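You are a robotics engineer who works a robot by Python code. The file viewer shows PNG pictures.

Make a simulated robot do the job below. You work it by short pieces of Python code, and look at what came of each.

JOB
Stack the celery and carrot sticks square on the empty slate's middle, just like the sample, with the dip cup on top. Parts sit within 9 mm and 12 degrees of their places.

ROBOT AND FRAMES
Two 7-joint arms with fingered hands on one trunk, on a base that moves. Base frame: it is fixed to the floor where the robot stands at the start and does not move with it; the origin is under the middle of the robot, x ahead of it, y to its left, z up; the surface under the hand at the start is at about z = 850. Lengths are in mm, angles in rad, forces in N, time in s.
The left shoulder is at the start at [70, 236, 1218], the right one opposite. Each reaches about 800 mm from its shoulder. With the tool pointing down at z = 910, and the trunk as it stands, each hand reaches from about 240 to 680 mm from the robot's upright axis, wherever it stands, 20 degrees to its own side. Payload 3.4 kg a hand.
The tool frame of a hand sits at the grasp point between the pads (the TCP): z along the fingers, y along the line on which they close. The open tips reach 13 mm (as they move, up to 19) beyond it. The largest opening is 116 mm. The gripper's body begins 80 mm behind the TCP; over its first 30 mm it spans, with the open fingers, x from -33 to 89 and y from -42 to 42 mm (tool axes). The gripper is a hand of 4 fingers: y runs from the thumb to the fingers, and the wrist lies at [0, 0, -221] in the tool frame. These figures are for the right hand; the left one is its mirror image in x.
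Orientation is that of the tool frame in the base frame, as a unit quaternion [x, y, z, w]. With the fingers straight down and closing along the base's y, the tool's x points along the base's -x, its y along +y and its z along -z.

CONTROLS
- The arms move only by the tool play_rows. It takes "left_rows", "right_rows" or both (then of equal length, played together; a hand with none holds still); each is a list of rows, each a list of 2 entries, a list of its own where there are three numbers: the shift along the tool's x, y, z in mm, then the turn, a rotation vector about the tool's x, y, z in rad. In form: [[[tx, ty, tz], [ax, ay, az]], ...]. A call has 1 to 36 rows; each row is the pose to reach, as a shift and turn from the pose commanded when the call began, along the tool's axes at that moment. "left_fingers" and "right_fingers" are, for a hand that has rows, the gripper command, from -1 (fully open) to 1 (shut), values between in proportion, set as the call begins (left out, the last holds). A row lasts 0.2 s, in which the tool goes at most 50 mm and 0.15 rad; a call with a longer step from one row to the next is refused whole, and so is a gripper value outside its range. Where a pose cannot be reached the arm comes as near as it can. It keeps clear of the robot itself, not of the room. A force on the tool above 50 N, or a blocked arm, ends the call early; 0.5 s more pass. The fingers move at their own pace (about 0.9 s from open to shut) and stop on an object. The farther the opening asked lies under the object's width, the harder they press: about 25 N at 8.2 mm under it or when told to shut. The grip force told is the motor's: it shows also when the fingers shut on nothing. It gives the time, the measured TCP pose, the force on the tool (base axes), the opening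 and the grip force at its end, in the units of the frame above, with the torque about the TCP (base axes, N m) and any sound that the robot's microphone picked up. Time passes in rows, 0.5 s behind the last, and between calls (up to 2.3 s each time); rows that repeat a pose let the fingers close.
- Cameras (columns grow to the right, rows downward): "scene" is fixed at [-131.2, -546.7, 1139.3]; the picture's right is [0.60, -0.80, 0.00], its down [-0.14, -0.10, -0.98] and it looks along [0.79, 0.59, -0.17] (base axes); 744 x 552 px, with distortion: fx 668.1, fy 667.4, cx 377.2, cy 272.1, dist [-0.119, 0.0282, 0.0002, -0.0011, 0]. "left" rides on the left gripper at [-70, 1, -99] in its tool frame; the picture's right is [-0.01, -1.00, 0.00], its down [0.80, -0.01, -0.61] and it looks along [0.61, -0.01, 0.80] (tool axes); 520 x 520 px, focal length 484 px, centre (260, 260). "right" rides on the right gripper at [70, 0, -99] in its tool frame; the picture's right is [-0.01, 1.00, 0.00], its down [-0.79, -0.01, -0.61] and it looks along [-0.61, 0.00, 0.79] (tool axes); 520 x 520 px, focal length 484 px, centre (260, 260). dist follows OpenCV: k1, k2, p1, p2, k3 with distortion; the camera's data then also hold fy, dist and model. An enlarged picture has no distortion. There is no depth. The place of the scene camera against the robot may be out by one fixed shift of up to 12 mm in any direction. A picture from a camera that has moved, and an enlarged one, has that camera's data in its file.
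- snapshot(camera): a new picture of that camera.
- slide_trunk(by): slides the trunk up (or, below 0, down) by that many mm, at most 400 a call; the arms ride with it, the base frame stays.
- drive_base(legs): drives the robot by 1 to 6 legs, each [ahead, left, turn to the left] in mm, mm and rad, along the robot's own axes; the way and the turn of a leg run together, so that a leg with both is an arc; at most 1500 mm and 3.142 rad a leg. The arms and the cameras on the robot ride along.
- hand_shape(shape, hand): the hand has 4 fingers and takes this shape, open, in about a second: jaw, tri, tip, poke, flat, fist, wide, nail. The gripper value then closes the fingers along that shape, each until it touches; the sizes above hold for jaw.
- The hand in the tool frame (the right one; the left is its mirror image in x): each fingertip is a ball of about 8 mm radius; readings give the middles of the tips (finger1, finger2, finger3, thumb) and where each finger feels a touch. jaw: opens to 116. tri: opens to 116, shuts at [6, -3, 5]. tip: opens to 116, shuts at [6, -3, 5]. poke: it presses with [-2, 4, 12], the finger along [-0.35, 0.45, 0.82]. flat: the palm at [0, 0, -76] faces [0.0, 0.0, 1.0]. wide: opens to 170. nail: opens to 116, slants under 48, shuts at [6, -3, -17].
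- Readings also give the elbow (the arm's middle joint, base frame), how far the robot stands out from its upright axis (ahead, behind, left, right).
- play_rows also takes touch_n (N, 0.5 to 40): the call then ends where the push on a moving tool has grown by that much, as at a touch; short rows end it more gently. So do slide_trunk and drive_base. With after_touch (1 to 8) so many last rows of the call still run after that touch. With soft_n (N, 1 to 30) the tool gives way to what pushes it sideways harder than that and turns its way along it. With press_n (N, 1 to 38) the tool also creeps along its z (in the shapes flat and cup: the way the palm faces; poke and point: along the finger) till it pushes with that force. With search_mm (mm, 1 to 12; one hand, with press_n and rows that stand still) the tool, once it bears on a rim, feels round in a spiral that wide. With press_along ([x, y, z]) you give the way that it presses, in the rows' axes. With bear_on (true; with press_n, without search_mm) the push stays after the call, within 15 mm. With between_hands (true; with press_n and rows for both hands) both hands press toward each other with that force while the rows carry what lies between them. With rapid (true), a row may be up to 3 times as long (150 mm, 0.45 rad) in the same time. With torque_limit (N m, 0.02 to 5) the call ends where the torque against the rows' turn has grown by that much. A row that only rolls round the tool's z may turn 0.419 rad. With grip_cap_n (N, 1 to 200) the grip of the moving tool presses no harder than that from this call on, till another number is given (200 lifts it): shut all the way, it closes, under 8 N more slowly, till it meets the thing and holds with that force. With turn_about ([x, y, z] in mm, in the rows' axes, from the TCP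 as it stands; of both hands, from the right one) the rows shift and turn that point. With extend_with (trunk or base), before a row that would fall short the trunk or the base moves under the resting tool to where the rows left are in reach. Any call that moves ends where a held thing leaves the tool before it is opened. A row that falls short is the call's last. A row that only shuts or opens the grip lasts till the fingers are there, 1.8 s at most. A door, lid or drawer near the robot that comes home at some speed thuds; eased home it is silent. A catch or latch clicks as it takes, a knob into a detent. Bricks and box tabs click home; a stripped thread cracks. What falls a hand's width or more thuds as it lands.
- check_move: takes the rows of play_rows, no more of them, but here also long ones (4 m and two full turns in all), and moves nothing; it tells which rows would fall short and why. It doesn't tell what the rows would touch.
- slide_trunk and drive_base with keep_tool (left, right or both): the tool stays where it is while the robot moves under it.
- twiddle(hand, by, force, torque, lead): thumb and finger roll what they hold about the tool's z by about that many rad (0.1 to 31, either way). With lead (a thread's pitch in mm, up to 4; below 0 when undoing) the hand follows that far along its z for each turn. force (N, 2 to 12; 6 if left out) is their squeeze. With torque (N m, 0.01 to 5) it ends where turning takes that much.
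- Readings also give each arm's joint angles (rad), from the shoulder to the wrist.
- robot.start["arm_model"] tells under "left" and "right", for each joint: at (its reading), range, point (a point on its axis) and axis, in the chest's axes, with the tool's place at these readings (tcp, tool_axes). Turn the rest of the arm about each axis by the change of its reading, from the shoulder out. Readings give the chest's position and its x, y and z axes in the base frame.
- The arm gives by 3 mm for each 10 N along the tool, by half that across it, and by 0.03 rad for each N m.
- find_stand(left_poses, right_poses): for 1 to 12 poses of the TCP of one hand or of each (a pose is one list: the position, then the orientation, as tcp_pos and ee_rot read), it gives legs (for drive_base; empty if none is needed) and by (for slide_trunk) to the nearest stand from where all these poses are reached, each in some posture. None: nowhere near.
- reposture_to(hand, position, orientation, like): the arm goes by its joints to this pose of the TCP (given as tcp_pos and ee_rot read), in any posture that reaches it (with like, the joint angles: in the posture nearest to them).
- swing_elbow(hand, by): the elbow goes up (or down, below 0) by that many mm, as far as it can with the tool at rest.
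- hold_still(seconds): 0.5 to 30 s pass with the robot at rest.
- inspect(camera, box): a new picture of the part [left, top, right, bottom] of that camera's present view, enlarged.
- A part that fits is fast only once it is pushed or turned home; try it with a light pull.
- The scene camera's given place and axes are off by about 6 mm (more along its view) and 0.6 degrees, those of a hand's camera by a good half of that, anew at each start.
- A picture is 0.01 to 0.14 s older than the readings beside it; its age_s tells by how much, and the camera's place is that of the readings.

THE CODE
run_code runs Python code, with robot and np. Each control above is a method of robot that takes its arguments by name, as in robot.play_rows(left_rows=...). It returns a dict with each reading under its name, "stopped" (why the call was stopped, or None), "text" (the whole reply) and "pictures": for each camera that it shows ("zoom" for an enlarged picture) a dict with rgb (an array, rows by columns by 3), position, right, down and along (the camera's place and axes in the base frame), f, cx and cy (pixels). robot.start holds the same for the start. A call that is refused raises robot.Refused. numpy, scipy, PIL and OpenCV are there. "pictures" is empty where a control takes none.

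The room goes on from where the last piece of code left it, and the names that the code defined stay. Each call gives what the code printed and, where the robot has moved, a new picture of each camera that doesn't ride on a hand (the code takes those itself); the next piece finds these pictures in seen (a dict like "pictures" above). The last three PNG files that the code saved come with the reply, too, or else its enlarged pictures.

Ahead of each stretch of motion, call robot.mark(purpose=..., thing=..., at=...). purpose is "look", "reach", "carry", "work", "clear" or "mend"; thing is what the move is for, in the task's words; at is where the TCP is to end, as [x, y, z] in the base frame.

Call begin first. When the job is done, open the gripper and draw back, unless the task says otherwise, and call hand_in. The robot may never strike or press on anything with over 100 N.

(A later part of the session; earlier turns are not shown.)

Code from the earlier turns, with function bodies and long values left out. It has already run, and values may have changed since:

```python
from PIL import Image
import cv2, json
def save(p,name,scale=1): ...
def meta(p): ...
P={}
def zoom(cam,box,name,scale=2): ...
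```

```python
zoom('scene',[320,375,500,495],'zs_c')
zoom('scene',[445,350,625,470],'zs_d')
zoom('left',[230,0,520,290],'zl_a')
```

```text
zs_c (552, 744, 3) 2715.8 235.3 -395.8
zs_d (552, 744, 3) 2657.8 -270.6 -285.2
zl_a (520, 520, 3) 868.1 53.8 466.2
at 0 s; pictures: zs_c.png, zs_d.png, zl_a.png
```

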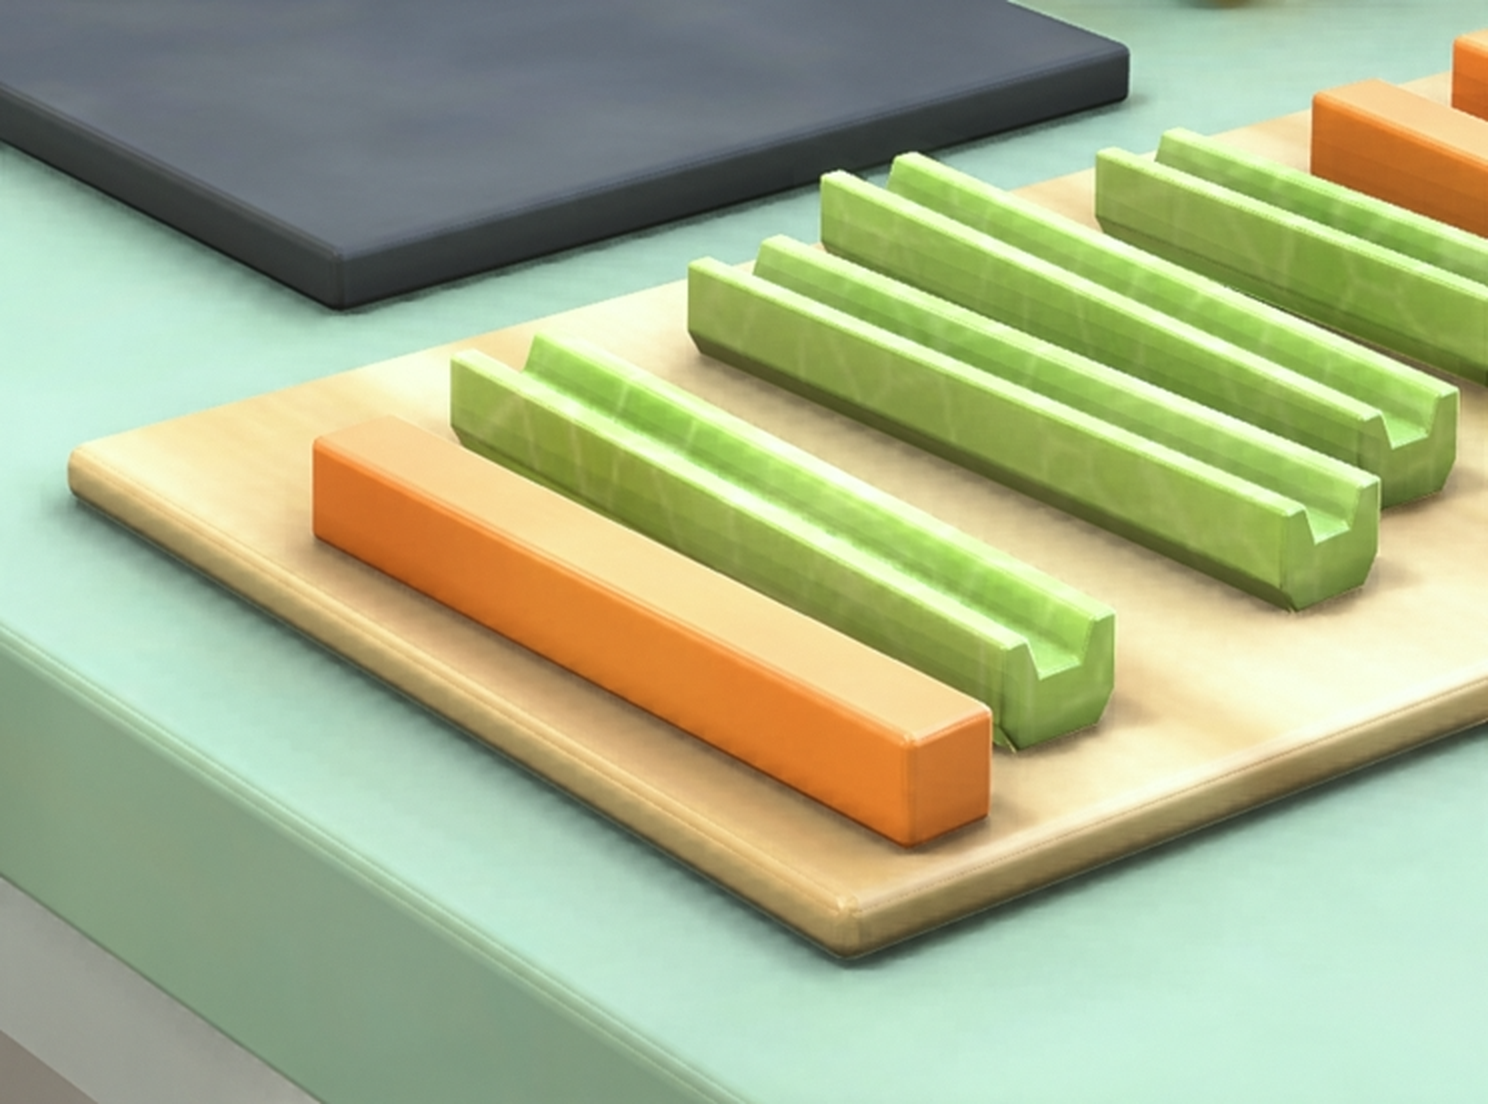

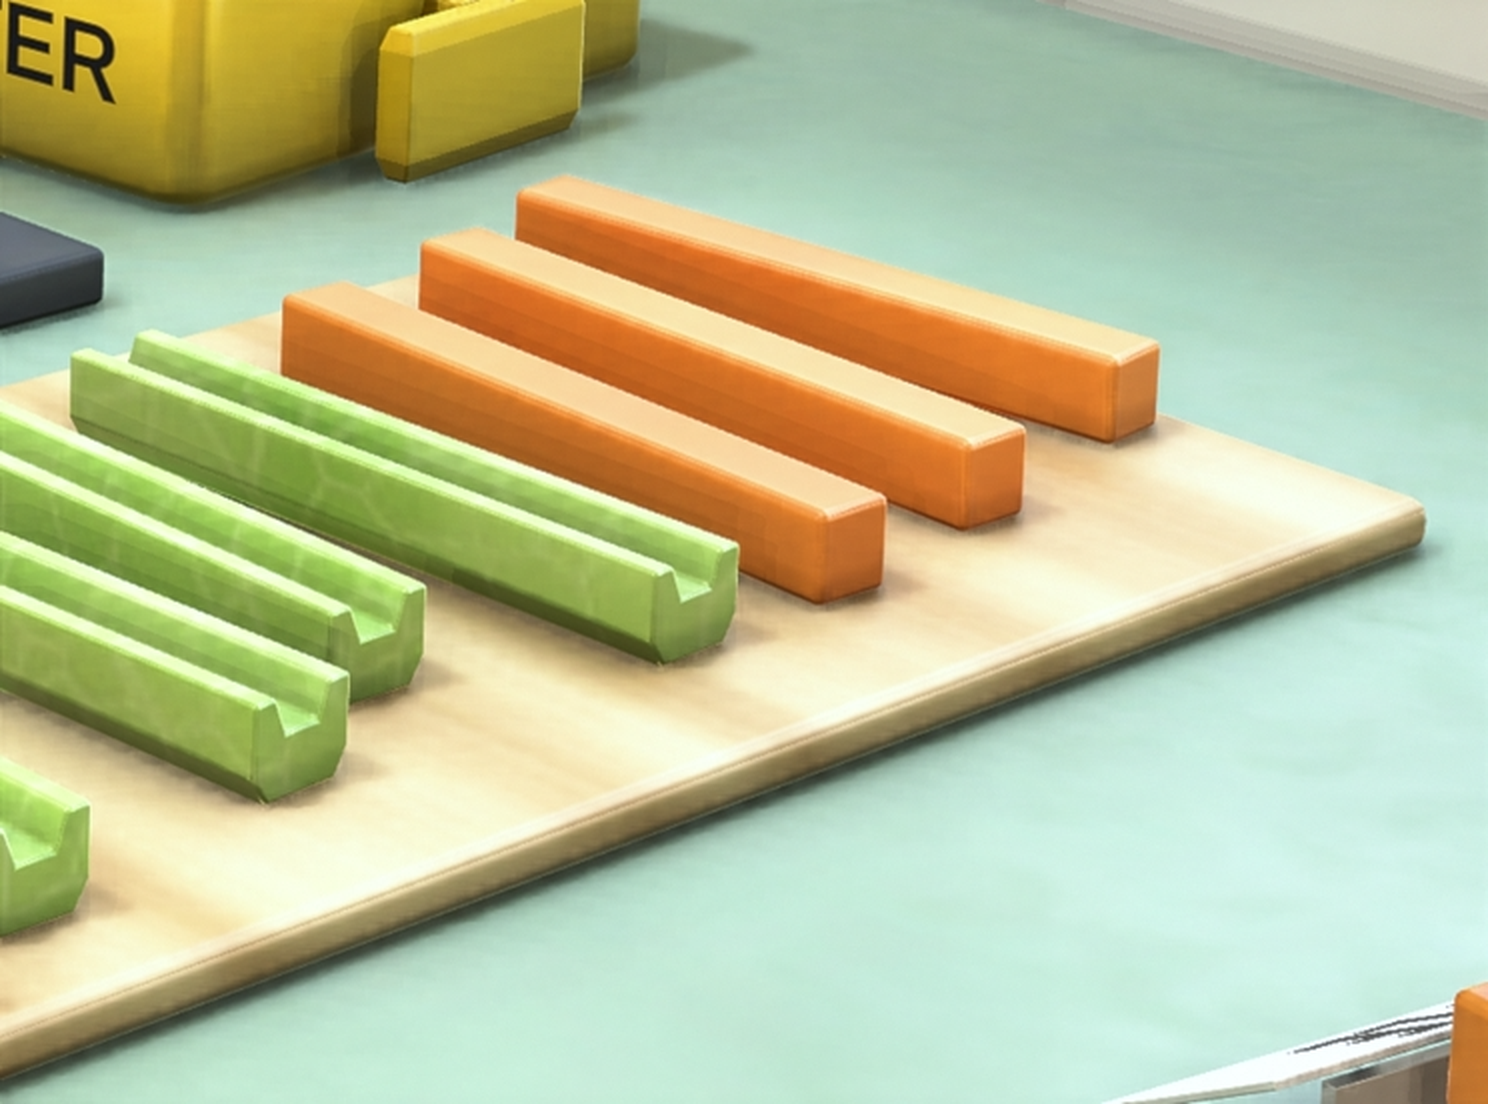

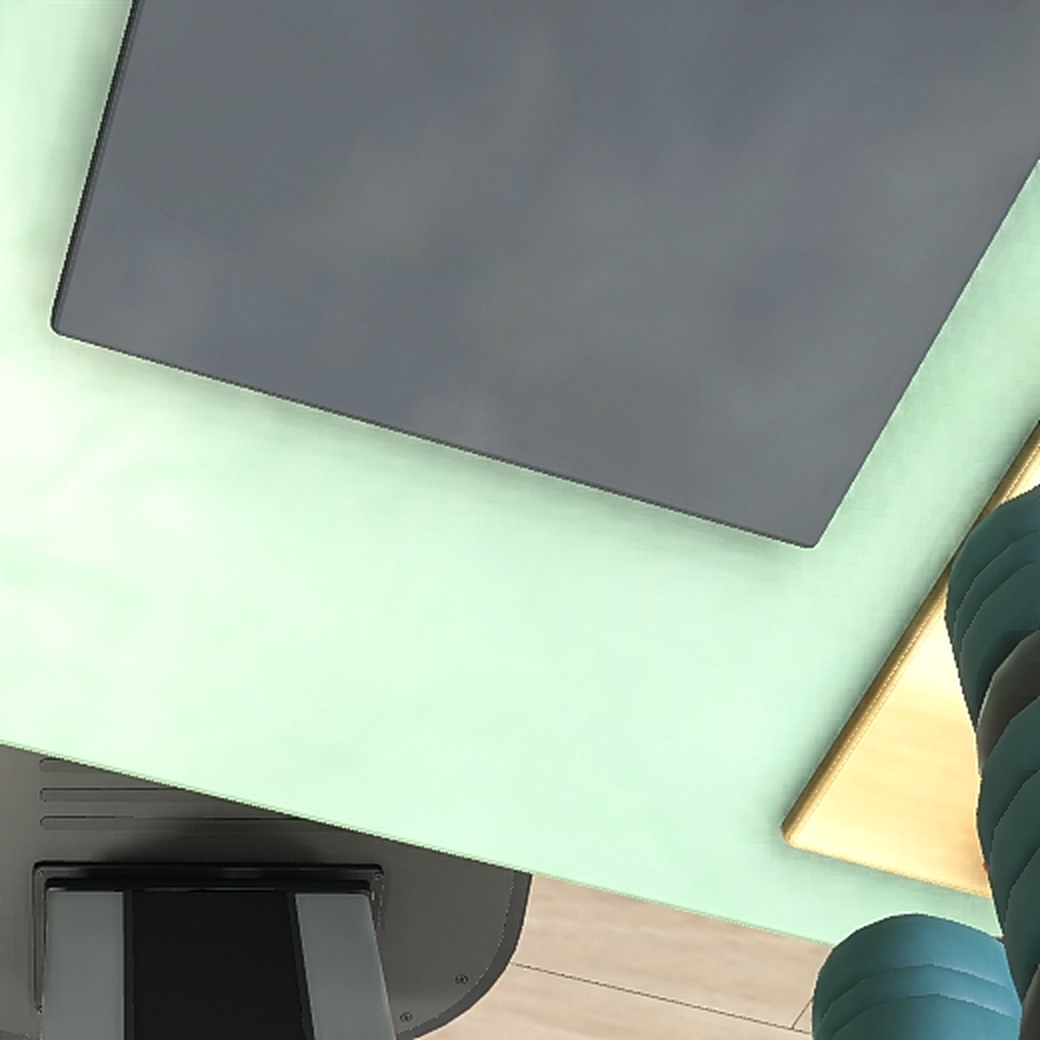

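```python
from scipy.optimize import least_squares
from scipy.spatial.transform import Rotation as Rot
def camR(p): 
    R=np.array([p['right'],p['down'],p['along']],float).T
    u,s,vt=np.linalg.svd(R); return u@vt
def camof(name):
    if name.startswith(('zs','scene','S')): return 'S'
    if name.startswith(('zr','right','R')): return 'R'
    return 'L'
def campose(name,v):
    p=P[name]; c=camof(name); R=camR(p)
    d=np.array([v[c+'t%d'%i] for i in range(3)]); w=np.array([v[c+'r%d'%i] for i in range(3)])
    return np.array(p['position'])+R@d, R@Rot.from_rotvec(w).as_matrix()
def proj(name,X,v,pose=None):
    p=P[name]; o,R=pose or campose(name,v)
    q=(np.atleast_2d(X)-o)@R
    x=q[:,0]/q[:,2]; y=q[:,1]/q[:,2]
    if p.get('dist') is not None:
        k1,k2,p1,p2,k3=p['dist']; r2=x*x+y*y; g=1+k1*r2+k2*r2*r2
        x,y=x*g+2*p1*x*y+p2*(r2+2*x*x), y*g+p1*(r2+2*y*y)+2*p2*x*y
    return np.c_[p['cx']+p['f']*x, p['cy']+p.get('fy',p['f'])*y]
def back(name,U,z,v,s=2):
    p=P[name]; o,R=campose(name,v)
    d=R@np.array([(U[0]/s-p['cx'])/p['f'],(U[1]/s-p['cy'])/p['f'],1]); return o+d*(z-o[2])/d[2]
def fr(v,k,a,b,z):
    c,s=np.cos(v[k+'h']),np.sin(v[k+'h'])
    return np.array([v[k+'x']+c*a-s*b, v[k+'y']+s*a+c*b, z])
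def pt(v,key):
    k=key[0]
    if k in('slate','smp'):
        return fr(v,k,key[1]*v['Sa']/2,key[2]*v['Sb']/2,v['z0']+key[3]*v['ts'])
    if k=='board':
        return fr(v,k,key[1]*v['Ba']/2,key[2]*v['Bb']/2,v['z0']+key[3]*v['tb'])
    if k[0] in 'CG':  # (name, w, l, top)
        w,h,L=(v['wc'],v['hc'],v['Lc']) if k[0]=='C' else (v['wg'],v['hg'],v['Lg'])
        return fr(v,k,key[1]*w/2,key[2]*L/2,v['z0']+v['tb']+key[3]*h)
    zs=v['z0']+v['ts']+np.cumsum([0,v['hg'],v['hc'],v['hg'],v['hc']])
    if k=='lay': # layer, side, a sign, b sign, top
        n,sd,a,b,t=key[1:]
        z=zs[n-1+t]
        if n%2: return fr(v,'stk',a*v['Lg']/2,sd*v['d%d'%n]+b*v['wg']/2,z)
        return fr(v,'stk',sd*v['d%d'%n]+a*v['wc']/2,b*v['Lc']/2,z)
    if k=='pin':
        n,a,b=key[1:]
        da,db={2:('d2','d1'),3:('d2','d3'),4:('d4','d3')}[n]
        return fr(v,'stk',a*v[da],b*v[db],zs[n]+v['pinh%d'%n])
OBS=[]
def ob(name,key,U,s=2,sig=1.0): OBS.append((name,key,np.array(U,float)/s,sig))
L_='lay'
for key,U in [((L_,1,-1,-1,-1,1),(247,174)),((L_,1,-1,-1,1,1),(461,262)),((L_,3,-1,-1,-1,1),(268,345)),((L_,3,-1,-1,1,1),(494,433)),
 ((L_,2,-1,-1,-1,1),(93,287)),((L_,2,-1,1,-1,1),(74,428)),((L_,2,-1,-1,-1,0),(160,234)),(('pin',3,-1,-1),(346,556)),(('pin',4,-1,-1),(236,878))]: ob('zr_a',key,U)
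for key,U in [((L_,1,1,-1,-1,1),(527,237)),((L_,1,1,-1,1,1),(716,315)),((L_,3,1,-1,-1,1),(324,306)),((L_,3,1,-1,1,1),(532,388)),
 ((L_,2,-1,-1,1,1),(725,480)),((L_,2,-1,1,1,1),(686,606)),((L_,2,-1,-1,1,0),(748,424)),((L_,4,-1,-1,1,1),(587,850)),((L_,4,-1,1,1,1),(550,974)),((L_,4,-1,-1,1,0),(618,783)),
 (('pin',3,-1,1),(377,503)),(('pin',2,-1,1),(544,488)),(('pin',4,-1,1),(266,809))]: ob('zr_b',key,U)
for key,U in [((L_,4,1,-1,1,1),(724,652)),((L_,4,1,1,1,1),(684,774)),((L_,4,1,-1,1,0),(755,578)),(('pin',4,1,1),(418,612)),(('pin',3,1,1),(397,721)),
 ((L_,3,1,1,-1,1),(278,797)),((L_,3,1,1,1,1),(455,856)),(('smp',1,1,1),(866,915))]: ob('zr_c',key,U)
ob('zr_sample',('smp',-1,1,0),(416,195),1,1.5); ob('zr_sample',('smp',-1,-1,0),(7,12),1,1.5)
for key,U in [((L_,4,-1,-1,1,1),(720,288)),((L_,4,-1,1,1,1),(785,270)),((L_,4,-1,-1,1,0),(714,374)),((L_,4,1,-1,1,1),(873,248)),((L_,4,1,1,1,1),(937,232)),
 ((L_,4,-1,-1,-1,1),(1476,622)),((L_,4,-1,-1,-1,0),(1465,720)),((L_,2,-1,-1,1,1),(586,508)),((L_,2,-1,-1,1,0),(580,593)),
 ((L_,2,-1,-1,-1,1),(1325,892)),((L_,2,-1,1,-1,1),(1396,860)),((L_,2,-1,-1,-1,0),(1316,990)),((L_,2,-1,1,-1,0),(1388,957)),
 ((L_,3,1,-1,1,1),(654,475)),((L_,3,1,-1,-1,1),(762,527)),((L_,3,-1,-1,1,1),(1022,658)),((L_,3,-1,-1,-1,1),(1152,724)),
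 ((L_,1,1,-1,1,1),(570,631)),((L_,1,1,-1,-1,1),(675,686)),((L_,1,-1,-1,1,1),(1090,917)),((L_,1,-1,-1,-1,1),(1227,994)),
 (('pin',4,-1,1),(911,341)),(('pin',4,-1,-1),(1298,507)),(('pin',4,1,-1),(1456,455)),(('pin',3,-1,1),(783,469)),(('pin',3,-1,-1),(1164,652)),(('pin',2,-1,-1),(1246,806)),
 (('smp',-1,1,1),(270,672)),(('smp',-1,1,0),(268,727)),(('board',1,-1,1),(566,143))]: ob('zs_b',key,U)
def st(name,k,pts):
    for key,U in pts.items(): ob(name,(k,)+key,U)
st('zr_d','C1',{(-1,-1,1):(331,260),(1,-1,1):(291,374),(-1,-1,0):(313,227)})
st('zr_d','G1',{(-1,-1,1):(331,492),(1,-1,1):(269,627),(1,1,1):(1033,858)})
st('zr_e','G2',{(-1,-1,1):(357,121),(1,-1,1):(323,216),(-1,1,1):(976,254),(1,1,1):(924,341)})
st('zr_e','G3',{(-1,-1,1):(373,299),(1,-1,1):(334,381),(-1,1,1):(935,453),(1,1,1):(881,529)})
st('zr_e','G4',{(-1,-1,1):(190,487),(1,-1,1):(162,563),(-1,1,1):(745,602),(1,1,1):(704,669)})
st('zr_f','C2',{(-1,-1,1):(357,270),(1,-1,1):(329,319),(-1,1,1):(884,409),(1,1,1):(850,459),(-1,-1,0):(349,225),(-1,1,0):(865,366)})
st('zr_f','C3',{(-1,-1,1):(312,428),(1,-1,1):(289,473),(-1,1,1):(822,548),(1,1,1):(791,594)})
st('zr_f','C4',{(-1,-1,1):(279,602),(1,-1,1):(264,644),(-1,1,1):(789,662),(1,1,1):(765,706),(-1,-1,0):(274,556),(-1,1,0):(772,618)})
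st('zs_c','C1',{(-1,1,1):(313,440),(1,1,1):(390,415),(-1,-1,1):(910,741),(1,-1,1):(993,709),(-1,-1,0):(908,850),(1,-1,0):(990,817),(-1,1,0):(313,537)})
st('zs_c','G1',{(-1,1,1):(451,354),(1,1,1):(560,334),(-1,-1,1):(1005,650),(1,-1,1):(1115,613)})
st('zs_c','G2',{(-1,1,1):(688,262),(1,1,1):(787,234),(-1,-1,1):(1284,516),(1,-1,1):(1380,478)})
st('zs_c','G3',{(-1,1,1):(821,175),(1,1,1):(917,152),(-1,-1,1):(1364,420),(1,-1,1):(1458,389)})
st('zs_d','G4',{(-1,1,1):(71,354),(1,1,1):(157,330),(-1,-1,1):(656,574),(1,-1,1):(739,543)})
st('zs_d','C2',{(-1,1,1):(283,298),(1,1,1):(347,281),(-1,-1,1):(823,515),(1,-1,1):(888,496),(-1,-1,0):(819,605)})
st('zs_d','C3',{(-1,1,1):(421,243),(1,1,1):(481,227),(-1,-1,1):(969,446),(1,-1,1):(1027,428),(-1,-1,0):(965,531)})
st('zs_d','C4',{(-1,1,1):(517,191),(1,1,1):(570,176),(-1,-1,1):(1116,360),(1,-1,1):(1161,343),(-1,-1,0):(1112,444)})
st('zs_slate','slate',{(-1,1,1):(392,590),(1,1,1):(958,470),(1,-1,1):(1413,640),(-1,-1,1):(815,797),(-1,-1,0):(815,841),(-1,1,0):(392,628),(1,-1,0):(1413,679)})
st('zl_a','slate',{(-1,1,1):(54,333),(-1,-1,1):(816,550)})
st('zr_e','slate',{(1,-1,1):(822,851),(1,-1,0):(809,826)})
st('zs_c','board',{(-1,1,1):(66,452),(-1,1,0):(66,494),(-1,-1,1):(850,908),(-1,-1,0):(848,966)})
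st('zs_d','board',{(1,-1,1):(1429,503),(1,-1,0):(1427,544)})
st('zl_a','board',{(-1,1,1):(787,847)})
st('zr_d','board',{(-1,-1,1):(318,101)})
st('zr_f','board',{(1,-1,1):(59,580),(1,1,1):(749,716)})
V={'z0':850,'ts':8,'tb':8,'Sa':160,'Sb':160,'Ba':300,'Bb':160,'wc':16,'hc':16,'Lc':120,'wg':20,'hg':16,'Lg':120,'d1':40,'d2':40,'d3':30,'d4':15,'pinh2':1,'pinh3':1,'pinh4':1}
for c in 'SRL':
    for i in range(3): V[c+'t%d'%i]=0; V[c+'r%d'%i]=0
for k,(x,y) in dict(slate=(520,0),smp=(380,-450),stk=(380,-450),board=(460,-150),C1=(350,-130),G1=(380,-130),G2=(420,-140),G3=(450,-140),G4=(490,-150),C2=(520,-150),C3=(550,-150),C4=(580,-160)).items():
    V[k+'x']=x;V[k+'y']=y;V[k+'h']=-0.3
PRI={}
for i in range(3):
    PRI['St%d'%i]=(0,7); PRI['Sr%d'%i]=(0,0.008)
    for c in 'RL': PRI[c+'t%d'%i]=(0,2.2); PRI[c+'r%d'%i]=(0,0.004)
PRI['z0']=(850,5)
def fit(V,OBS,PRI,free=None,show=2.5):
    ks=list(free or V.keys())
    def res(x):
        v=dict(V); v.update(zip(ks,x)); poses={n:campose(n,v) for n in set(o[0] for o in OBS)}
        r=[(proj(n,pt(v,key),v,poses[n])[0]-U)/sg for n,key,U,sg in OBS]
        return np.r_[np.concatenate(r),[(v[k]-m)/s for k,(m,s) in PRI.items() if k in ks]]
    o=least_squares(res,[V[k] for k in ks],x_scale='jac')
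    v=dict(V); v.update(zip(ks,o.x)); r=o.fun[:2*len(OBS)].reshape(-1,2)
    print('rms',np.sqrt((r**2).mean()))
    for q,rr in zip(OBS,r):
        if np.hypot(*rr)>show: print(q[0],q[1],rr.round(1))
    sd=dict(zip(ks,np.sqrt(np.diag(np.linalg.pinv(o.jac.T@o.jac)))))
    return v,sd
V,SD=fit(V,OBS,PRI)
def pv(V,SD): print('; '.join('%s %.3f±%.3f'%(k,V[k],SD[k]) if abs(V[k])<0.9 else '%s %.1f±%.1f'%(k,V[k],SD[k]) for k in SD))
pv(V,SD)
```

```text
rms 1.0596738414964326
zr_b ('lay', 2, -1, 1, 1, 1) [-2.8 -0.1]
zr_b ('lay', 4, -1, -1, 1, 1) [2.2 1.9]
zr_b ('lay', 4, -1, -1, 1, 0) [ 0.1 -2.8]
zr_c ('lay', 4, 1, 1, 1, 1) [ 1.4 -6.5]
zs_b ('lay', 4, -1, -1, -1, 0) [-0.1  3.1]
zs_b ('lay', 2, -1, 1, -1, 0) [-1.6  4.1]
zs_b ('lay', 1, -1, -1, -1, 1) [-1.3 -3.2]
zr_d ('C1', -1, -1, 1) [2.6 0.7]
zs_c ('C1', -1, -1, 0) [-0.7  2.7]
zs_c ('G1', 1, 1, 1) [-0.7 -3.5]
z0 851.6±2.3; ts 8.8±0.2; tb 6.7±0.2; Sa 159.3±0.9; Sb 157.9±0.9; Ba 307.7±1.7; Bb 158.5±0.9; wc 13.1±0.1; hc 13.6±0.1; Lc 109.0±0.6; wg 17.6±0.1; hg 14.3±0.1; Lg 109.5±0.6; d1 39.9±0.2; d2 40.0±0.2; d3 28.0±0.2; d4 16.2±0.1; pinh2 1.1±0.2; pinh3 0.9±0.1; pinh4 1.1±0.1; St0 -0.464±2.293; Sr0 0.006±0.001; St1 -4.2±1.8; Sr1 -0.002±0.003; St2 9.9±3.6; Sr2 -0.006±0.001; Rt0 -2.4±1.8; Rr0 -0.001±0.001; Rt1 -3.0±1.7; Rr1 -0.002±0.002; Rt2 2.6±1.7; Rr2 0.000±0.002; Lt0 -1.7±1.9; Lr0 -0.001±0.004; Lt1 2.0±1.8; Lr1 -0.001±0.003; Lt2 -2.7±1.8; Lr2 0.001±0.003; slatex 561.1±1.9; slatey -20.6±1.9; slateh -0.269±0.003; smpx 437.6±1.9; smpy -462.9±2.2; smph -0.435±0.003; stkx 437.7±1.8; stky -463.4±2.2; stkh -0.440±0.003; boardx 515.5±1.9; boardy -206.7±1.7; boardh -0.282±0.003; C1x 379.3±1.7; C1y -187.0±1.7; C1h -0.240±0.003; G1x 410.4±1.7; G1y -185.1±1.7; G1h -0.298±0.003; G2x 461.0±1.8; G2y -190.9±1.7; G2h -0.236±0.004; G3x 497.6±1.8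; G3y -185.6±1.7; G3h -0.306±0.004; G4x 533.9±1.9; G4y -212.0±1.7; G4h -0.250±0.004; C2x 571.1±2.0; C2y -222.2±1.8; C2h -0.334±0.004; C3x 609.0±2.1; C3y -227.3±1.8; C3h -0.316±0.004; C4x 650.3±2.3; C4y -228.6±1.9; C4h -0.184±0.004
at 0 s; pictures: none, as the robot has not moved
```

```python
import time
def drawpoly(im,name,X,v,s,col,closed=True):
    u=proj(name,np.array(X),v)*s-0.5
    cv2.polylines(im,[np.round(u*16).astype(np.int32)],closed,col,1,cv2.LINE_AA,4)
def img(name,s): 
    a=np.asarray(P[name]['rgb']).astype(np.uint8); return np.ascontiguousarray(cv2.resize(a,None,fx=s,fy=s,interpolation=cv2.INTER_CUBIC))
def circ(x,y,z,r,n=60): t=np.linspace(0,2*np.pi,n); return np.c_[x+r*np.cos(t),y+r*np.sin(t),np.full(n,z)]
SQ=[(-1,-1),(1,-1),(1,1),(-1,1)]
# cup fit: rim outline points of the sample cup in two cameras
def rimres(name,Us,x,y,z,r,s=2): return [np.hypot(*(back(name,U,z,V,s)[:2]-[x,y]))-r for U in Us]
A=[(955,155),(1000,112),(1110,103),(1300,135),(1420,190),(1450,235),(1400,268),(1300,271),(1150,253),(1020,212)]
B=[(0,228),(150,266),(290,380),(370,510),(391,610),(370,700),(290,785),(130,829),(0,820)]
o=least_squares(lambda q:rimres('zs_b',A,*q)+rimres('zr_c',B,*q),[437,-463,945,27]); print('sample cup',o.x.round(1),o.fun.round(1),'stack top',V['z0']+V['ts']+2*V['hg']+2*V['hc'])
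cupH=o.x[2]-(V['z0']+V['ts']+2*V['hg']+2*V['hc']); cupR=o.x[3]
C=[(121,350),(150,326),(240,314),(330,324),(352,340),(320,362),(240,372),(160,367)]
o2=least_squares(lambda q:rimres('zs_slate',C,q[0],q[1],V['z0']+cupH,cupR),[560,190]); print('cup',o2.x.round(1),o2.fun.round(1),cupH,cupR)
print('cup in left', rimres('left0',[(0,38),(45,52),(90,40),(125,5)],o2.x[0],o2.x[1],V['z0']+cupH,cupR))
print('table edge',back('left0',(60,315),V['z0'],V).round(0),back('left0',(915,524),V['z0'],V).round(0),back('right0',(960,5),V['z0'],V).round(0))
print('batter',[back('scene0',U,V['z0'],V).round(0) for U in []], back('zs_slate',(1143,508),V['z0'],V).round(0), back('zs_d',(190,208),V['z0'],V).round(0), back('zs_d',(395,182),V['z0'],V).round(0))
im=img('zr_sample',2)
for n in range(1,5):
    for sd in(-1,1): drawpoly(im,'zr_sample',[pt(V,('lay',n,sd,a,b,1)) for a,b in SQ],V,2,[(255,255,0),(0,255,255),(255,0,255),(255,255,255)][n-1])
drawpoly(im,'zr_sample',[pt(V,('smp',a,b,1)) for a,b in SQ],V,2,(255,0,0)); drawpoly(im,'zr_sample',circ(*o.x),V,2,(255,0,0))
Image.fromarray(im).save('ov.png')
order=['C1','G1','G2','G3','G4','C2','C3','C4']
def gap(v,k1,k2,l):  # gap from stick k1 at its own l to stick k2
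    p=fr(v,k1,0,l,0)[:2]-[v[k2+'x'],v[k2+'y']]; h=v[k2+'h']
    w=abs(p@[np.cos(h),np.sin(h)]); l2=p@[-np.sin(h),np.cos(h)]
    W=lambda k:9 if k[0]=='G' else 7
    return round(w-W(k1)-W(k2),1),round(l2)
for a,b in zip(order,order[1:]): print(b,'to',a,[gap(V,b,a,l) for l in(-50,-19,0,19,50)])
def Rdown(yaw): return Rot.from_euler('z',yaw)*Rot.from_quat([0,1,0,0])
def pose7(p,yaw): return list(map(float,p))+Rdown(yaw).as_quat().tolist()
rp=[pose7([V[k+'x'],V[k+'y'],872],V[k+'h']+np.pi/2) for k in('C1','G4','C4')]+[pose7(fr(V,'slate',0,40,874),V['slateh']),pose7(fr(V,'slate',40,0,888),V['slateh']+np.pi/2),pose7([V['C4x'],V['C4y'],930],V['C4h']+np.pi/2)]
print(robot.find_stand(right_poses=rp))
```

```text
sample cup [ 437.3 -463.3  947.3   29.1] [-0.2  0.2  0.8  0.3 -0.7 -0.2  0.7 -0.2  0.4  0.7 -0.7  0.3 -0.4 -0.5
 -0.2  0.  -0.  -0.3  0.2] stack top 916.2735481009378
cup [578.4 201.7] [-0.3  0.7  0.8 -0.6 -0.3  1.2  0.4 -0.4] 31.000692487711035 29.12471276734217
cup in left [np.float64(-1.3209980598516964), np.float64(-0.40993210515092215), np.float64(-0.3042310497238603), np.float64(1.23557285298806)]
table edge [454. 236. 852.] [ 358. -105.  852.] [ 333. -184.  852.]
batter [] [686.  -2. 852.] [ 668. -105.  852.] [ 704. -126.  852.]
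G1 to C1 [(np.float64(10.9), -41), (np.float64(12.7), -10), (np.float64(13.8), 9), (np.float64(14.9), 28), (np.float64(16.6), 59)]
G2 to G1 [(np.float64(35.2), -41), (np.float64(33.2), -10), (np.float64(32.1), 9), (np.float64(30.9), 28), (np.float64(28.9), 59)]
G3 to G2 [(np.float64(12.8), -36), (np.float64(15.0), -5), (np.float64(16.3), 14), (np.float64(17.7), 33), (np.float64(19.8), 64)]
G4 to G3 [(np.float64(27.4), -64), (np.float64(25.6), -33), (np.float64(24.6), -14), (np.float64(23.5), 5), (np.float64(21.8), 36)]
C2 to G4 [(np.float64(18.3), -51), (np.float64(20.9), -20), (np.float64(22.5), -1), (np.float64(24.1), 18), (np.float64(26.7), 49)]
C3 to C2 [(np.float64(24.4), -42), (np.float64(23.8), -11), (np.float64(23.5), 8), (np.float64(23.2), 27), (np.float64(22.6), 58)]
C4 to C3 [(np.float64(32.3), -38), (np.float64(28.2), -7), (np.float64(25.7), 12), (np.float64(23.2), 30), (np.float64(19.1), 61)]
{'stopped': None, 'text': 'legs: [[225.0, 0.0, 0.0]]\nby: 100.0', 'legs': [[225.0, 0.0, 0.0]], 'by': 100.0, 'pictures': {}}
at 0 s; pictures: scene, ov.png
```

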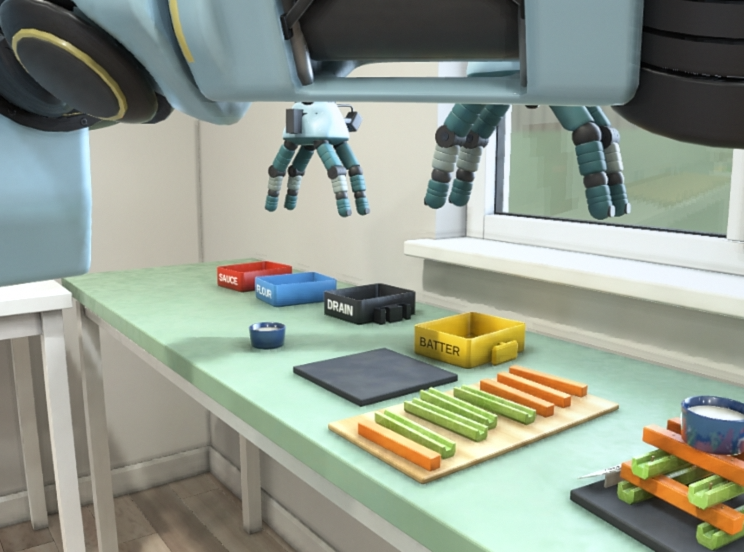

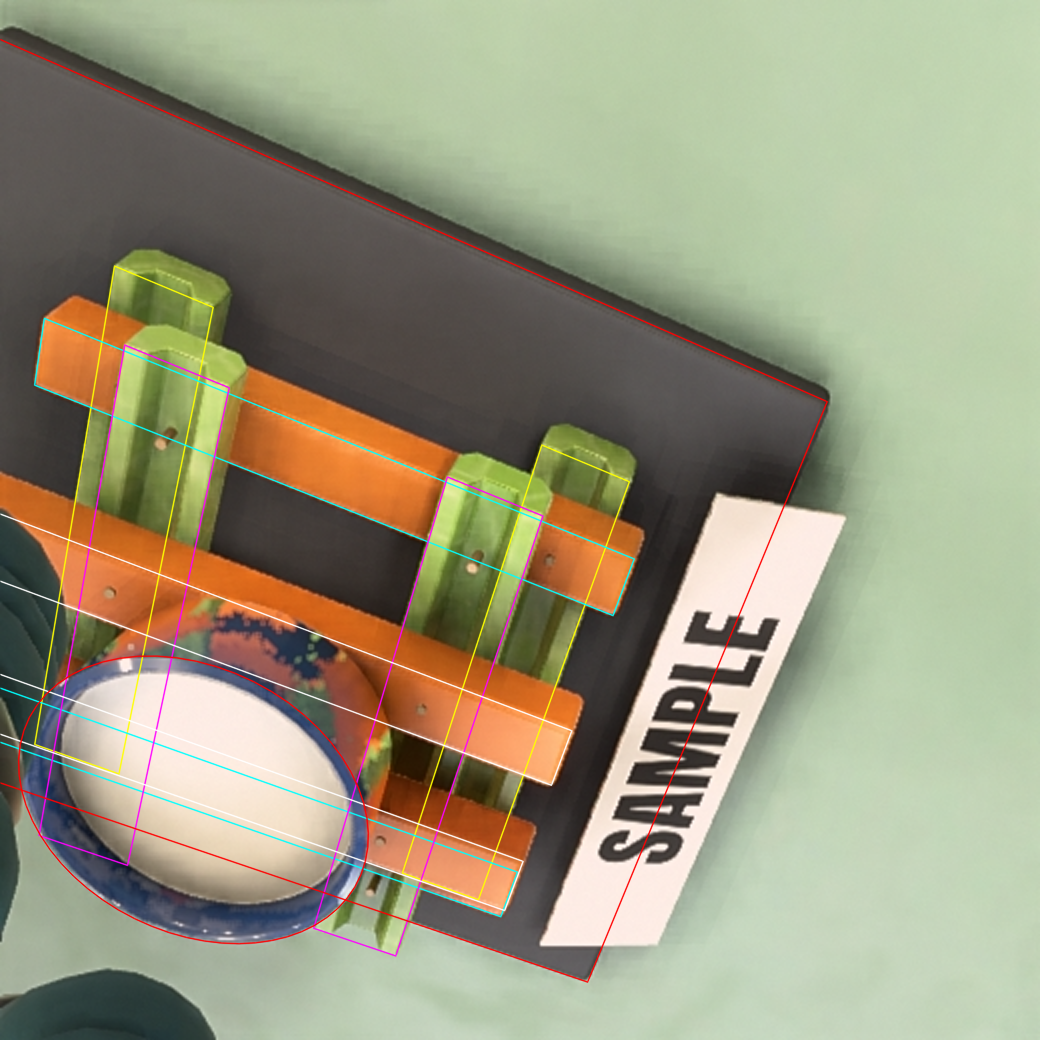

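```python
AM=robot.start['arm_model']
def fk(hand,q):
    m=AM[hand]; R=np.eye(3); t=np.zeros(3); pts=[]
    for i in range(7):
        a=np.array(m['axis'][i]); a=a/np.linalg.norm(a); p=np.array(m['point'][i]); pts.append(R@p+t)
        Ri=Rot.from_rotvec(a*(q[i]-m['at'][i])).as_matrix()
        t=R@(p-Ri@p)+t; R=R@Ri
    return R@np.array(m['tcp'])+t, R@np.array(m['tool_axes']).T, pts
def ik(hand,p,yaw,chest,q0=None):
    m=AM[hand]; lo,hi=np.array(m['range']).T; Rt=Rdown(yaw).as_matrix(); q0=np.array(m['at'] if q0 is None else q0)
    def f(q):
        t,R,_=fk(hand,q); return np.r_[t+chest-p,200*Rot.from_matrix(R@Rt.T).as_rotvec(),0.3*(q-q0)]
    o=least_squares(f,np.clip(q0,lo+.06,hi-.06),bounds=(lo+.05,hi-.05)); return o.x,np.linalg.norm(o.fun[:6]),fk(hand,o.x)[2][3]+chest
h=V['slateh']
T=[('C1',[V['C1x'],V['C1y'],872],V['C1h']),('C1up',[V['C1x'],V['C1y'],960],V['C1h']),('G1',[V['G1x'],V['G1y'],872],V['G1h']+np.pi/2),('G4',[V['G4x'],V['G4y'],872],V['G4h']+np.pi/2),('C4',[V['C4x'],V['C4y'],872],V['C4h']+np.pi/2),('C4up',[V['C4x'],V['C4y'],950],V['C4h']+np.pi/2),
 ('L1',fr(V,'slate',0,40,874),h),('L2',fr(V,'slate',40,0,888),h+np.pi/2),('L4',fr(V,'slate',16,0,960),h+np.pi/2)]
for dx,dz in[(0,0),(60,0),(90,0),(120,0)]:
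    print(dx,dz); ch=np.array([3.1+dx,-2,1216+dz])
    for n,p,y in T:
        q,e,el=ik('right',np.array(p),y,ch); print('  ',n,q.round(2),round(e,1),el.round(0))
    for n,p,y in [('cup',[578,202,872],h+np.pi/2),('cupup',[578,202,1000],h+np.pi/2),('top',[561,-21,940],h+np.pi/2),('top',[561,-21,980],h+np.pi/2)]:
        q,e,el=ik('left',np.array(p),y,ch); print('  ',n,q.round(2),round(e,1),el.round(0))
for i,r_ in enumerate(rp): print(i,robot.find_stand(right_poses=[r_])['text'].replace('\n',' '))
```

```text
0 0
   C1 [ 0.62  0.87 -0.95  2.1  -2.13  1.7   2.82] 0.0 [ 198. -431. 1069.]
   C1up [ 0.8   0.88 -0.86  2.19 -1.92  1.89  2.9 ] 0.0 [ 221. -433. 1097.]
   G1 [ 0.81  0.85 -1.09  1.98 -2.06  1.63  1.29] 0.0 [ 223. -426. 1089.]
   G4 [ 1.01  0.63 -1.12  1.39 -2.02  1.58  0.91] 0.0 [ 278. -377. 1103.]
   C4 [ 1.32  0.09 -1.25  0.2  -1.91  1.36  0.29] 9.1 [ 339. -233. 1159.]
   C4up [ 1.45  0.08 -1.17  0.2  -1.97  1.52  0.29] 1.5 [ 344. -233. 1195.]
   L1 [ 1.24 -0.24 -1.19  0.44 -2.12  1.47  2.49] 0.0 [ 318. -145. 1142.]
   L2 [ 1.3  -0.19 -1.21  0.36 -2.04  1.46  0.79] 0.0 [ 327. -159. 1156.]
   L4 [ 1.33  0.02 -1.21  0.84 -1.98  1.67  1.03] 0.0 [ 339. -215. 1163.]
   cup [ 1.22  0.5  -1.37  1.09 -1.85  1.46  0.3 ] 0.0 [ 310.  342. 1136.]
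   cupup [ 1.42  0.55 -1.31  1.2  -1.75  1.7   0.35] 0.0 [ 316.  354. 1188.]
   top [ 1.38 -0.08 -1.4   0.77 -1.83  1.56  0.56] 0.0 [ 336.  185. 1171.]
   top [ 1.45 -0.07 -1.37  0.8  -1.8   1.63  0.58] 0.0 [ 339.  188. 1189.]
60 0
   C1 [ 0.5   0.98 -0.93  2.33 -2.17  1.69  2.94] 0.0 [ 227. -451. 1074.]
   C1up [ 0.53  0.91 -0.65  2.43 -1.96  1.96  2.95] 5.6 [ 241. -442. 1071.]
   G1 [ 0.7   0.96 -1.09  2.21 -2.1   1.63  1.41] 0.0 [ 254. -447. 1090.]
   G4 [ 0.9   0.78 -1.09  1.71 -2.03  1.61  1.05] 0.0 [ 304. -412. 1096.]
   C4 [ 1.13  0.47 -1.15  0.99 -2.01  1.53  0.63] 0.0 [ 366. -337. 1119.]
   C4up [ 1.23  0.51 -1.11  1.1  -1.96  1.69  0.68] 0.0 [ 371. -349. 1147.]
   L1 [ 1.07  0.02 -1.19  1.08 -2.18  1.63  2.79] 0.0 [ 376. -216. 1095.]
   L2 [ 1.16  0.14 -1.26  1.09 -2.04  1.59  1.15] 0.0 [ 386. -249. 1116.]
   L4 [ 1.24  0.2  -1.21  1.29 -1.96  1.75  1.27] 0.0 [ 392. -264. 1138.]
   cup [ 1.16  0.7  -1.37  1.48 -1.88  1.48  0.49] 0.0 [ 341.  390. 1130.]
   cupup [ 1.38  0.74 -1.29  1.57 -1.71  1.72  0.53] 0.0 [ 348.  399. 1181.]
   top [ 1.3   0.1  -1.37  1.23 -1.88  1.64  0.82] 0.0 [ 397.  235. 1149.]
   top [ 1.37  0.11 -1.35  1.25 -1.82  1.7   0.84] 0.0 [ 401.  236. 1169.]
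90 0
   C1 [ 0.33  0.98 -0.83  2.43 -2.25  1.73  2.95] 0.0 [ 233. -453. 1063.]
   C1up [ 0.47  0.93 -0.62  2.46 -1.92  1.96  2.95] 18.2 [ 261. -446. 1070.]
   G1 [ 0.65  1.02 -1.09  2.32 -2.12  1.62  1.47] 0.0 [ 270. -456. 1093.]
   G4 [ 0.84  0.85 -1.07  1.85 -2.03  1.61  1.11] 0.0 [ 317. -426. 1094.]
   C4 [ 1.06  0.58 -1.13  1.22 -2.01  1.56  0.73] 0.0 [ 378. -365. 1110.]
   C4up [ 1.17  0.61 -1.08  1.31 -1.95  1.72  0.77] 0.0 [ 384. -374. 1137.]
   L1 [ 1.01  0.08 -1.19  1.27 -2.19  1.67  2.88] 0.0 [ 399. -233. 1081.]
   L2 [ 1.12  0.22 -1.27  1.28 -2.04  1.62  1.25] 0.0 [ 410. -270. 1106.]
   L4 [ 1.2   0.25 -1.21  1.46 -1.96  1.78  1.37] 0.0 [ 417. -280. 1129.]
   cup [ 1.13  0.78 -1.37  1.64 -1.89  1.48  0.57] 0.0 [ 356.  408. 1130.]
   cupup [ 1.36  0.82 -1.3   1.73 -1.69  1.71  0.61] 0.0 [ 364.  416. 1181.]
   top [ 1.26  0.16 -1.36  1.4  -1.9   1.67  0.92] 0.0 [ 424.  250. 1140.]
   top [ 1.34  0.16 -1.34  1.41 -1.82  1.73  0.94] 0.0 [ 429.  251. 1161.]
120 0
   C1 [ 0.1   0.86 -0.65  2.46 -2.36  1.87  2.88] 11.8 [ 232. -433. 1028.]
   C1up [ 0.45  0.95 -0.63  2.46 -1.86  1.96  2.95] 37.7 [ 287. -449. 1071.]
   G1 [ 0.59  1.07 -1.1   2.42 -2.16  1.61  1.53] 0.0 [ 287. -464. 1096.]
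   G4 [ 0.78  0.92 -1.05  1.98 -2.04  1.61  1.18] 0.0 [ 331. -439. 1095.]
   C4 [ 1.    0.67 -1.11  1.41 -2.01  1.58  0.82] 0.0 [ 390. -388. 1104.]
   C4up [ 1.11  0.7  -1.05  1.49 -1.94  1.74  0.85] 0.0 [ 398. -394. 1129.]
   L1 [ 0.93  0.12 -1.16  1.42 -2.25  1.74  2.95] 0.0 [ 418. -243. 1063.]
   L2 [ 1.08  0.28 -1.27  1.45 -2.05  1.65  1.35] 0.0 [ 433. -286. 1098.]
   L4 [ 1.17  0.3  -1.21  1.61 -1.95  1.81  1.46] 0.0 [ 442. -292. 1121.]
   cup [ 1.11  0.86 -1.38  1.78 -1.9   1.47  0.64] 0.0 [ 372.  423. 1132.]
   cupup [ 1.36  0.89 -1.3   1.87 -1.67  1.71  0.68] 0.0 [ 380.  431. 1183.]
   top [ 1.23  0.2  -1.35  1.54 -1.91  1.7   1.02] 0.0 [ 450.  261. 1131.]
   top [ 1.32  0.2  -1.33  1.56 -1.83  1.75  1.04] 0.0 [ 457.  262. 1154.]
0 legs: [] by: 0.0
1 legs: [] by: -100.0
2 legs: [[150.0, 0.0, 0.0]] by: 0.0
3 legs: [[150.0, 0.0, 0.0]] by: 0.0
4 legs: [[150.0, 0.0, 0.0]] by: 0.0
5 legs: [[150.0, 0.0, 0.0]] by: 0.0
at 0 s; pictures: scene
```

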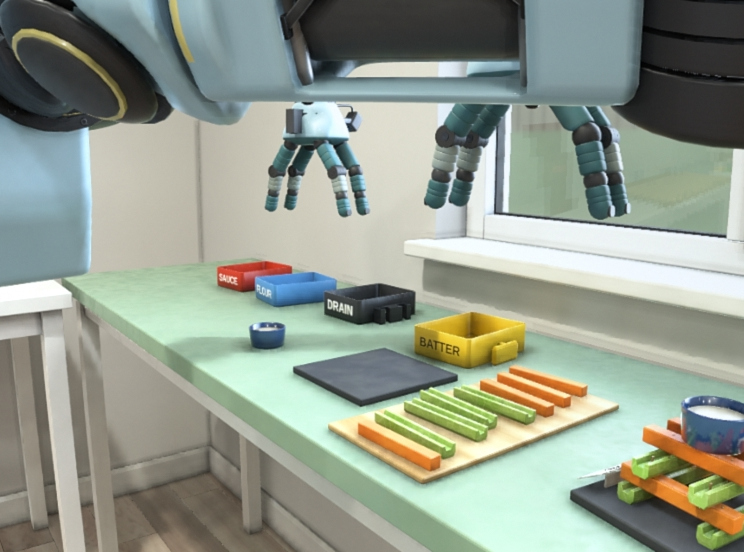

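```python
ST=dict(robot.start)
def upd(r,show=True,hand='right'):
    for k,x in r.items():
        if k not in('pictures',): ST[k]=x
    if show:
        for hd in ([hand] if isinstance(hand,str) else hand):
            p,R=cur(hd); e=(R*Rdown(0).inv()).as_euler('zyx')
            print(hd,'t',r.get('time_s'),'stopped',r['stopped'],'pos',p,'yaw/tilt',e.round(3),'F',r.get(hd+'_wrist_force'),'w',r.get(hd+'_grip_width'),'gf',r.get(hd+'_gripper_force'),'\n tips',r.get(hd+'_fingertips'),'q',r.get(hd+'_joint angles'))
        ex=[l for l in r['text'].split('\n') if not l.startswith(('time_s','left_tcp','right_tcp','left_ee','right_ee','left_wrist','right_wrist','left_grip','right_grip','left_shape','right_shape','left_fingertips','right_fingertips','left_joint','right_joint','left_elbow','right_elbow','trunk travel','stands out','chest axes'))]
        print(' | '.join(ex))
    return r
def cur(hand): return np.array(ST[hand+'_tcp_pos'],float),Rot.from_quat(ST[hand+'_ee_rot'])
def yawof(R): return (R*Rdown(0).inv()).as_euler('zyx')[0]
def trap(n,ramp=3):
    v=np.minimum(np.minimum((np.arange(n)+0.6)/ramp,(n-np.arange(n)-0.4)/ramp),1.0); return np.cumsum(v)/v.sum()
def prof(N,start,n,ramp=3):
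    s=np.zeros(N); t=trap(n,ramp); s[start:start+n]=t[:N-start]; s[start+n:]=1; return s
def nrows(d,vmax,ramp=3,nmin=2):
    n=nmin
    while np.diff(np.r_[0,trap(n,ramp)]).max()*d>vmax: n+=1
    return n
def plan(hand,p1,yaw1,zc=None,vert=20,wait=0,vmax=40,vz=22,lead=3,nh=None):
    """poses: optional straight lift, flowing transit, descent that ends at p1"""
    p0,R0=cur(hand); p1=np.array(p1,float); R1=Rdown(yaw1); rv=(R1*R0.inv()).as_rotvec()
    d=np.linalg.norm((p1-p0)[:2] if zc is not None else p1-p0)
    nh=nh or max(nrows(d,vmax),nrows(np.linalg.norm(rv),0.14))
    if zc is None:
        s=prof(nh+wait,wait,nh); return [(p0+(p1-p0)*a,Rot.from_rotvec(rv*a)*R0) for a in s]
    nu=nrows(abs(zc-p0[2]),vz,2); up=trap(nu,2)*(zc-p0[2]); k=int(np.argmax(up>=min(vert,up[-1])-1e-6))+1 if vert>0 else 0
    nd=nrows(abs(zc-p1[2]),vz,2); sd=max(k+nh-lead,nu); N=wait+max(k+nh,sd+nd if abs(zc-p1[2])>1e-6 else nu)
    s=prof(N,wait+k,nh); z=p0[2]+(zc-p0[2])*prof(N,wait,nu,2)+((p1[2]-zc)*prof(N,wait+sd,nd,2) if abs(zc-p1[2])>1e-6 else 0)
    return [(np.r_[(p0+(p1-p0)*a)[:2],zz],Rot.from_rotvec(rv*a)*R0) for a,zz in zip(s,z)]
def torows(hand,poses):
    p0,R0=cur(hand); return [[R0.inv().apply(p-p0).round(3).tolist(),(R0.inv()*R).as_rotvec().round(5).tolist()] for p,R in poses]
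def gval(w): return float(1-w/58.0)
def snap(cam,name,s=2):
    P[name]=robot.snapshot(camera=cam)['pictures'][cam]; save(P[name],name+'.png',s); return P[name]
robot.mark(purpose='reach',thing='celery and carrot sticks',at=[397.5,-328.9,1115.1])
r=upd(robot.drive_base(legs=[[55,0,0]]),hand=['left','right'])
snap('right','R1'); snap('left','L1')
pr=plan('right',[V['G4x'],V['G4y'],925],V['G4h']+np.pi/2); pl=plan('left',[578,202,1000],V['slateh']+np.pi/2,nh=len(pr))
print(len(pr),len(pl)); print(robot.check_move(right_rows=torows('right',pr),left_rows=torows('left',pl))['text'])
```

```text
left t 1.9 stopped None pos [ 599.2   65.6 1079.4] yaw/tilt [0.002 0.002 0.002] F [1.1, 0.1, 0.9] w 116.1 gf 0.0 
 tips [[-18.9, 66.4, 5.3], [19.1, 65.6, 4.7], [19.5, -66.3, 5.1], [-19.3, -66.2, 4.7]] q [1.587, 0.279, -1.314, 1.211, -1.651, 1.82, -0.646]
right t 1.9 stopped None pos [ 398.5 -328.7 1114.5] yaw/tilt [0.002 0.004 0.002] F [1.2, 0.2, 0.1] w 115.8 gf 0.0 
 tips [[19.1, 65.7, 5.1], [-19.2, 66.1, 5.1], [-20.0, -65.2, 4.4], [18.2, -65.4, 4.8]] q [0.897, 1.408, -0.429, 2.22, -1.354, 2.007, 2.37]
robot x, y, heading: [59.0, 0.7, 0.007] | chest position: [59.6, -1.3, 1219.8]
13 13
every row is in reach
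left fingertips at the last pose, as now bent (base frame): [[518.0, 240.0, 996.0], [507.0, 203.0, 996.0], [635.0, 168.0, 996.0], [645.0, 204.0, 996.0]]
right fingertips at the last pose, as now bent (base frame): [[464.0, -214.0, 921.0], [473.0, -177.0, 921.0], [601.0, -210.0, 922.0], [592.0, -246.0, 922.0]]
at 2 s; pictures: scene, R1.png, L1.png
```

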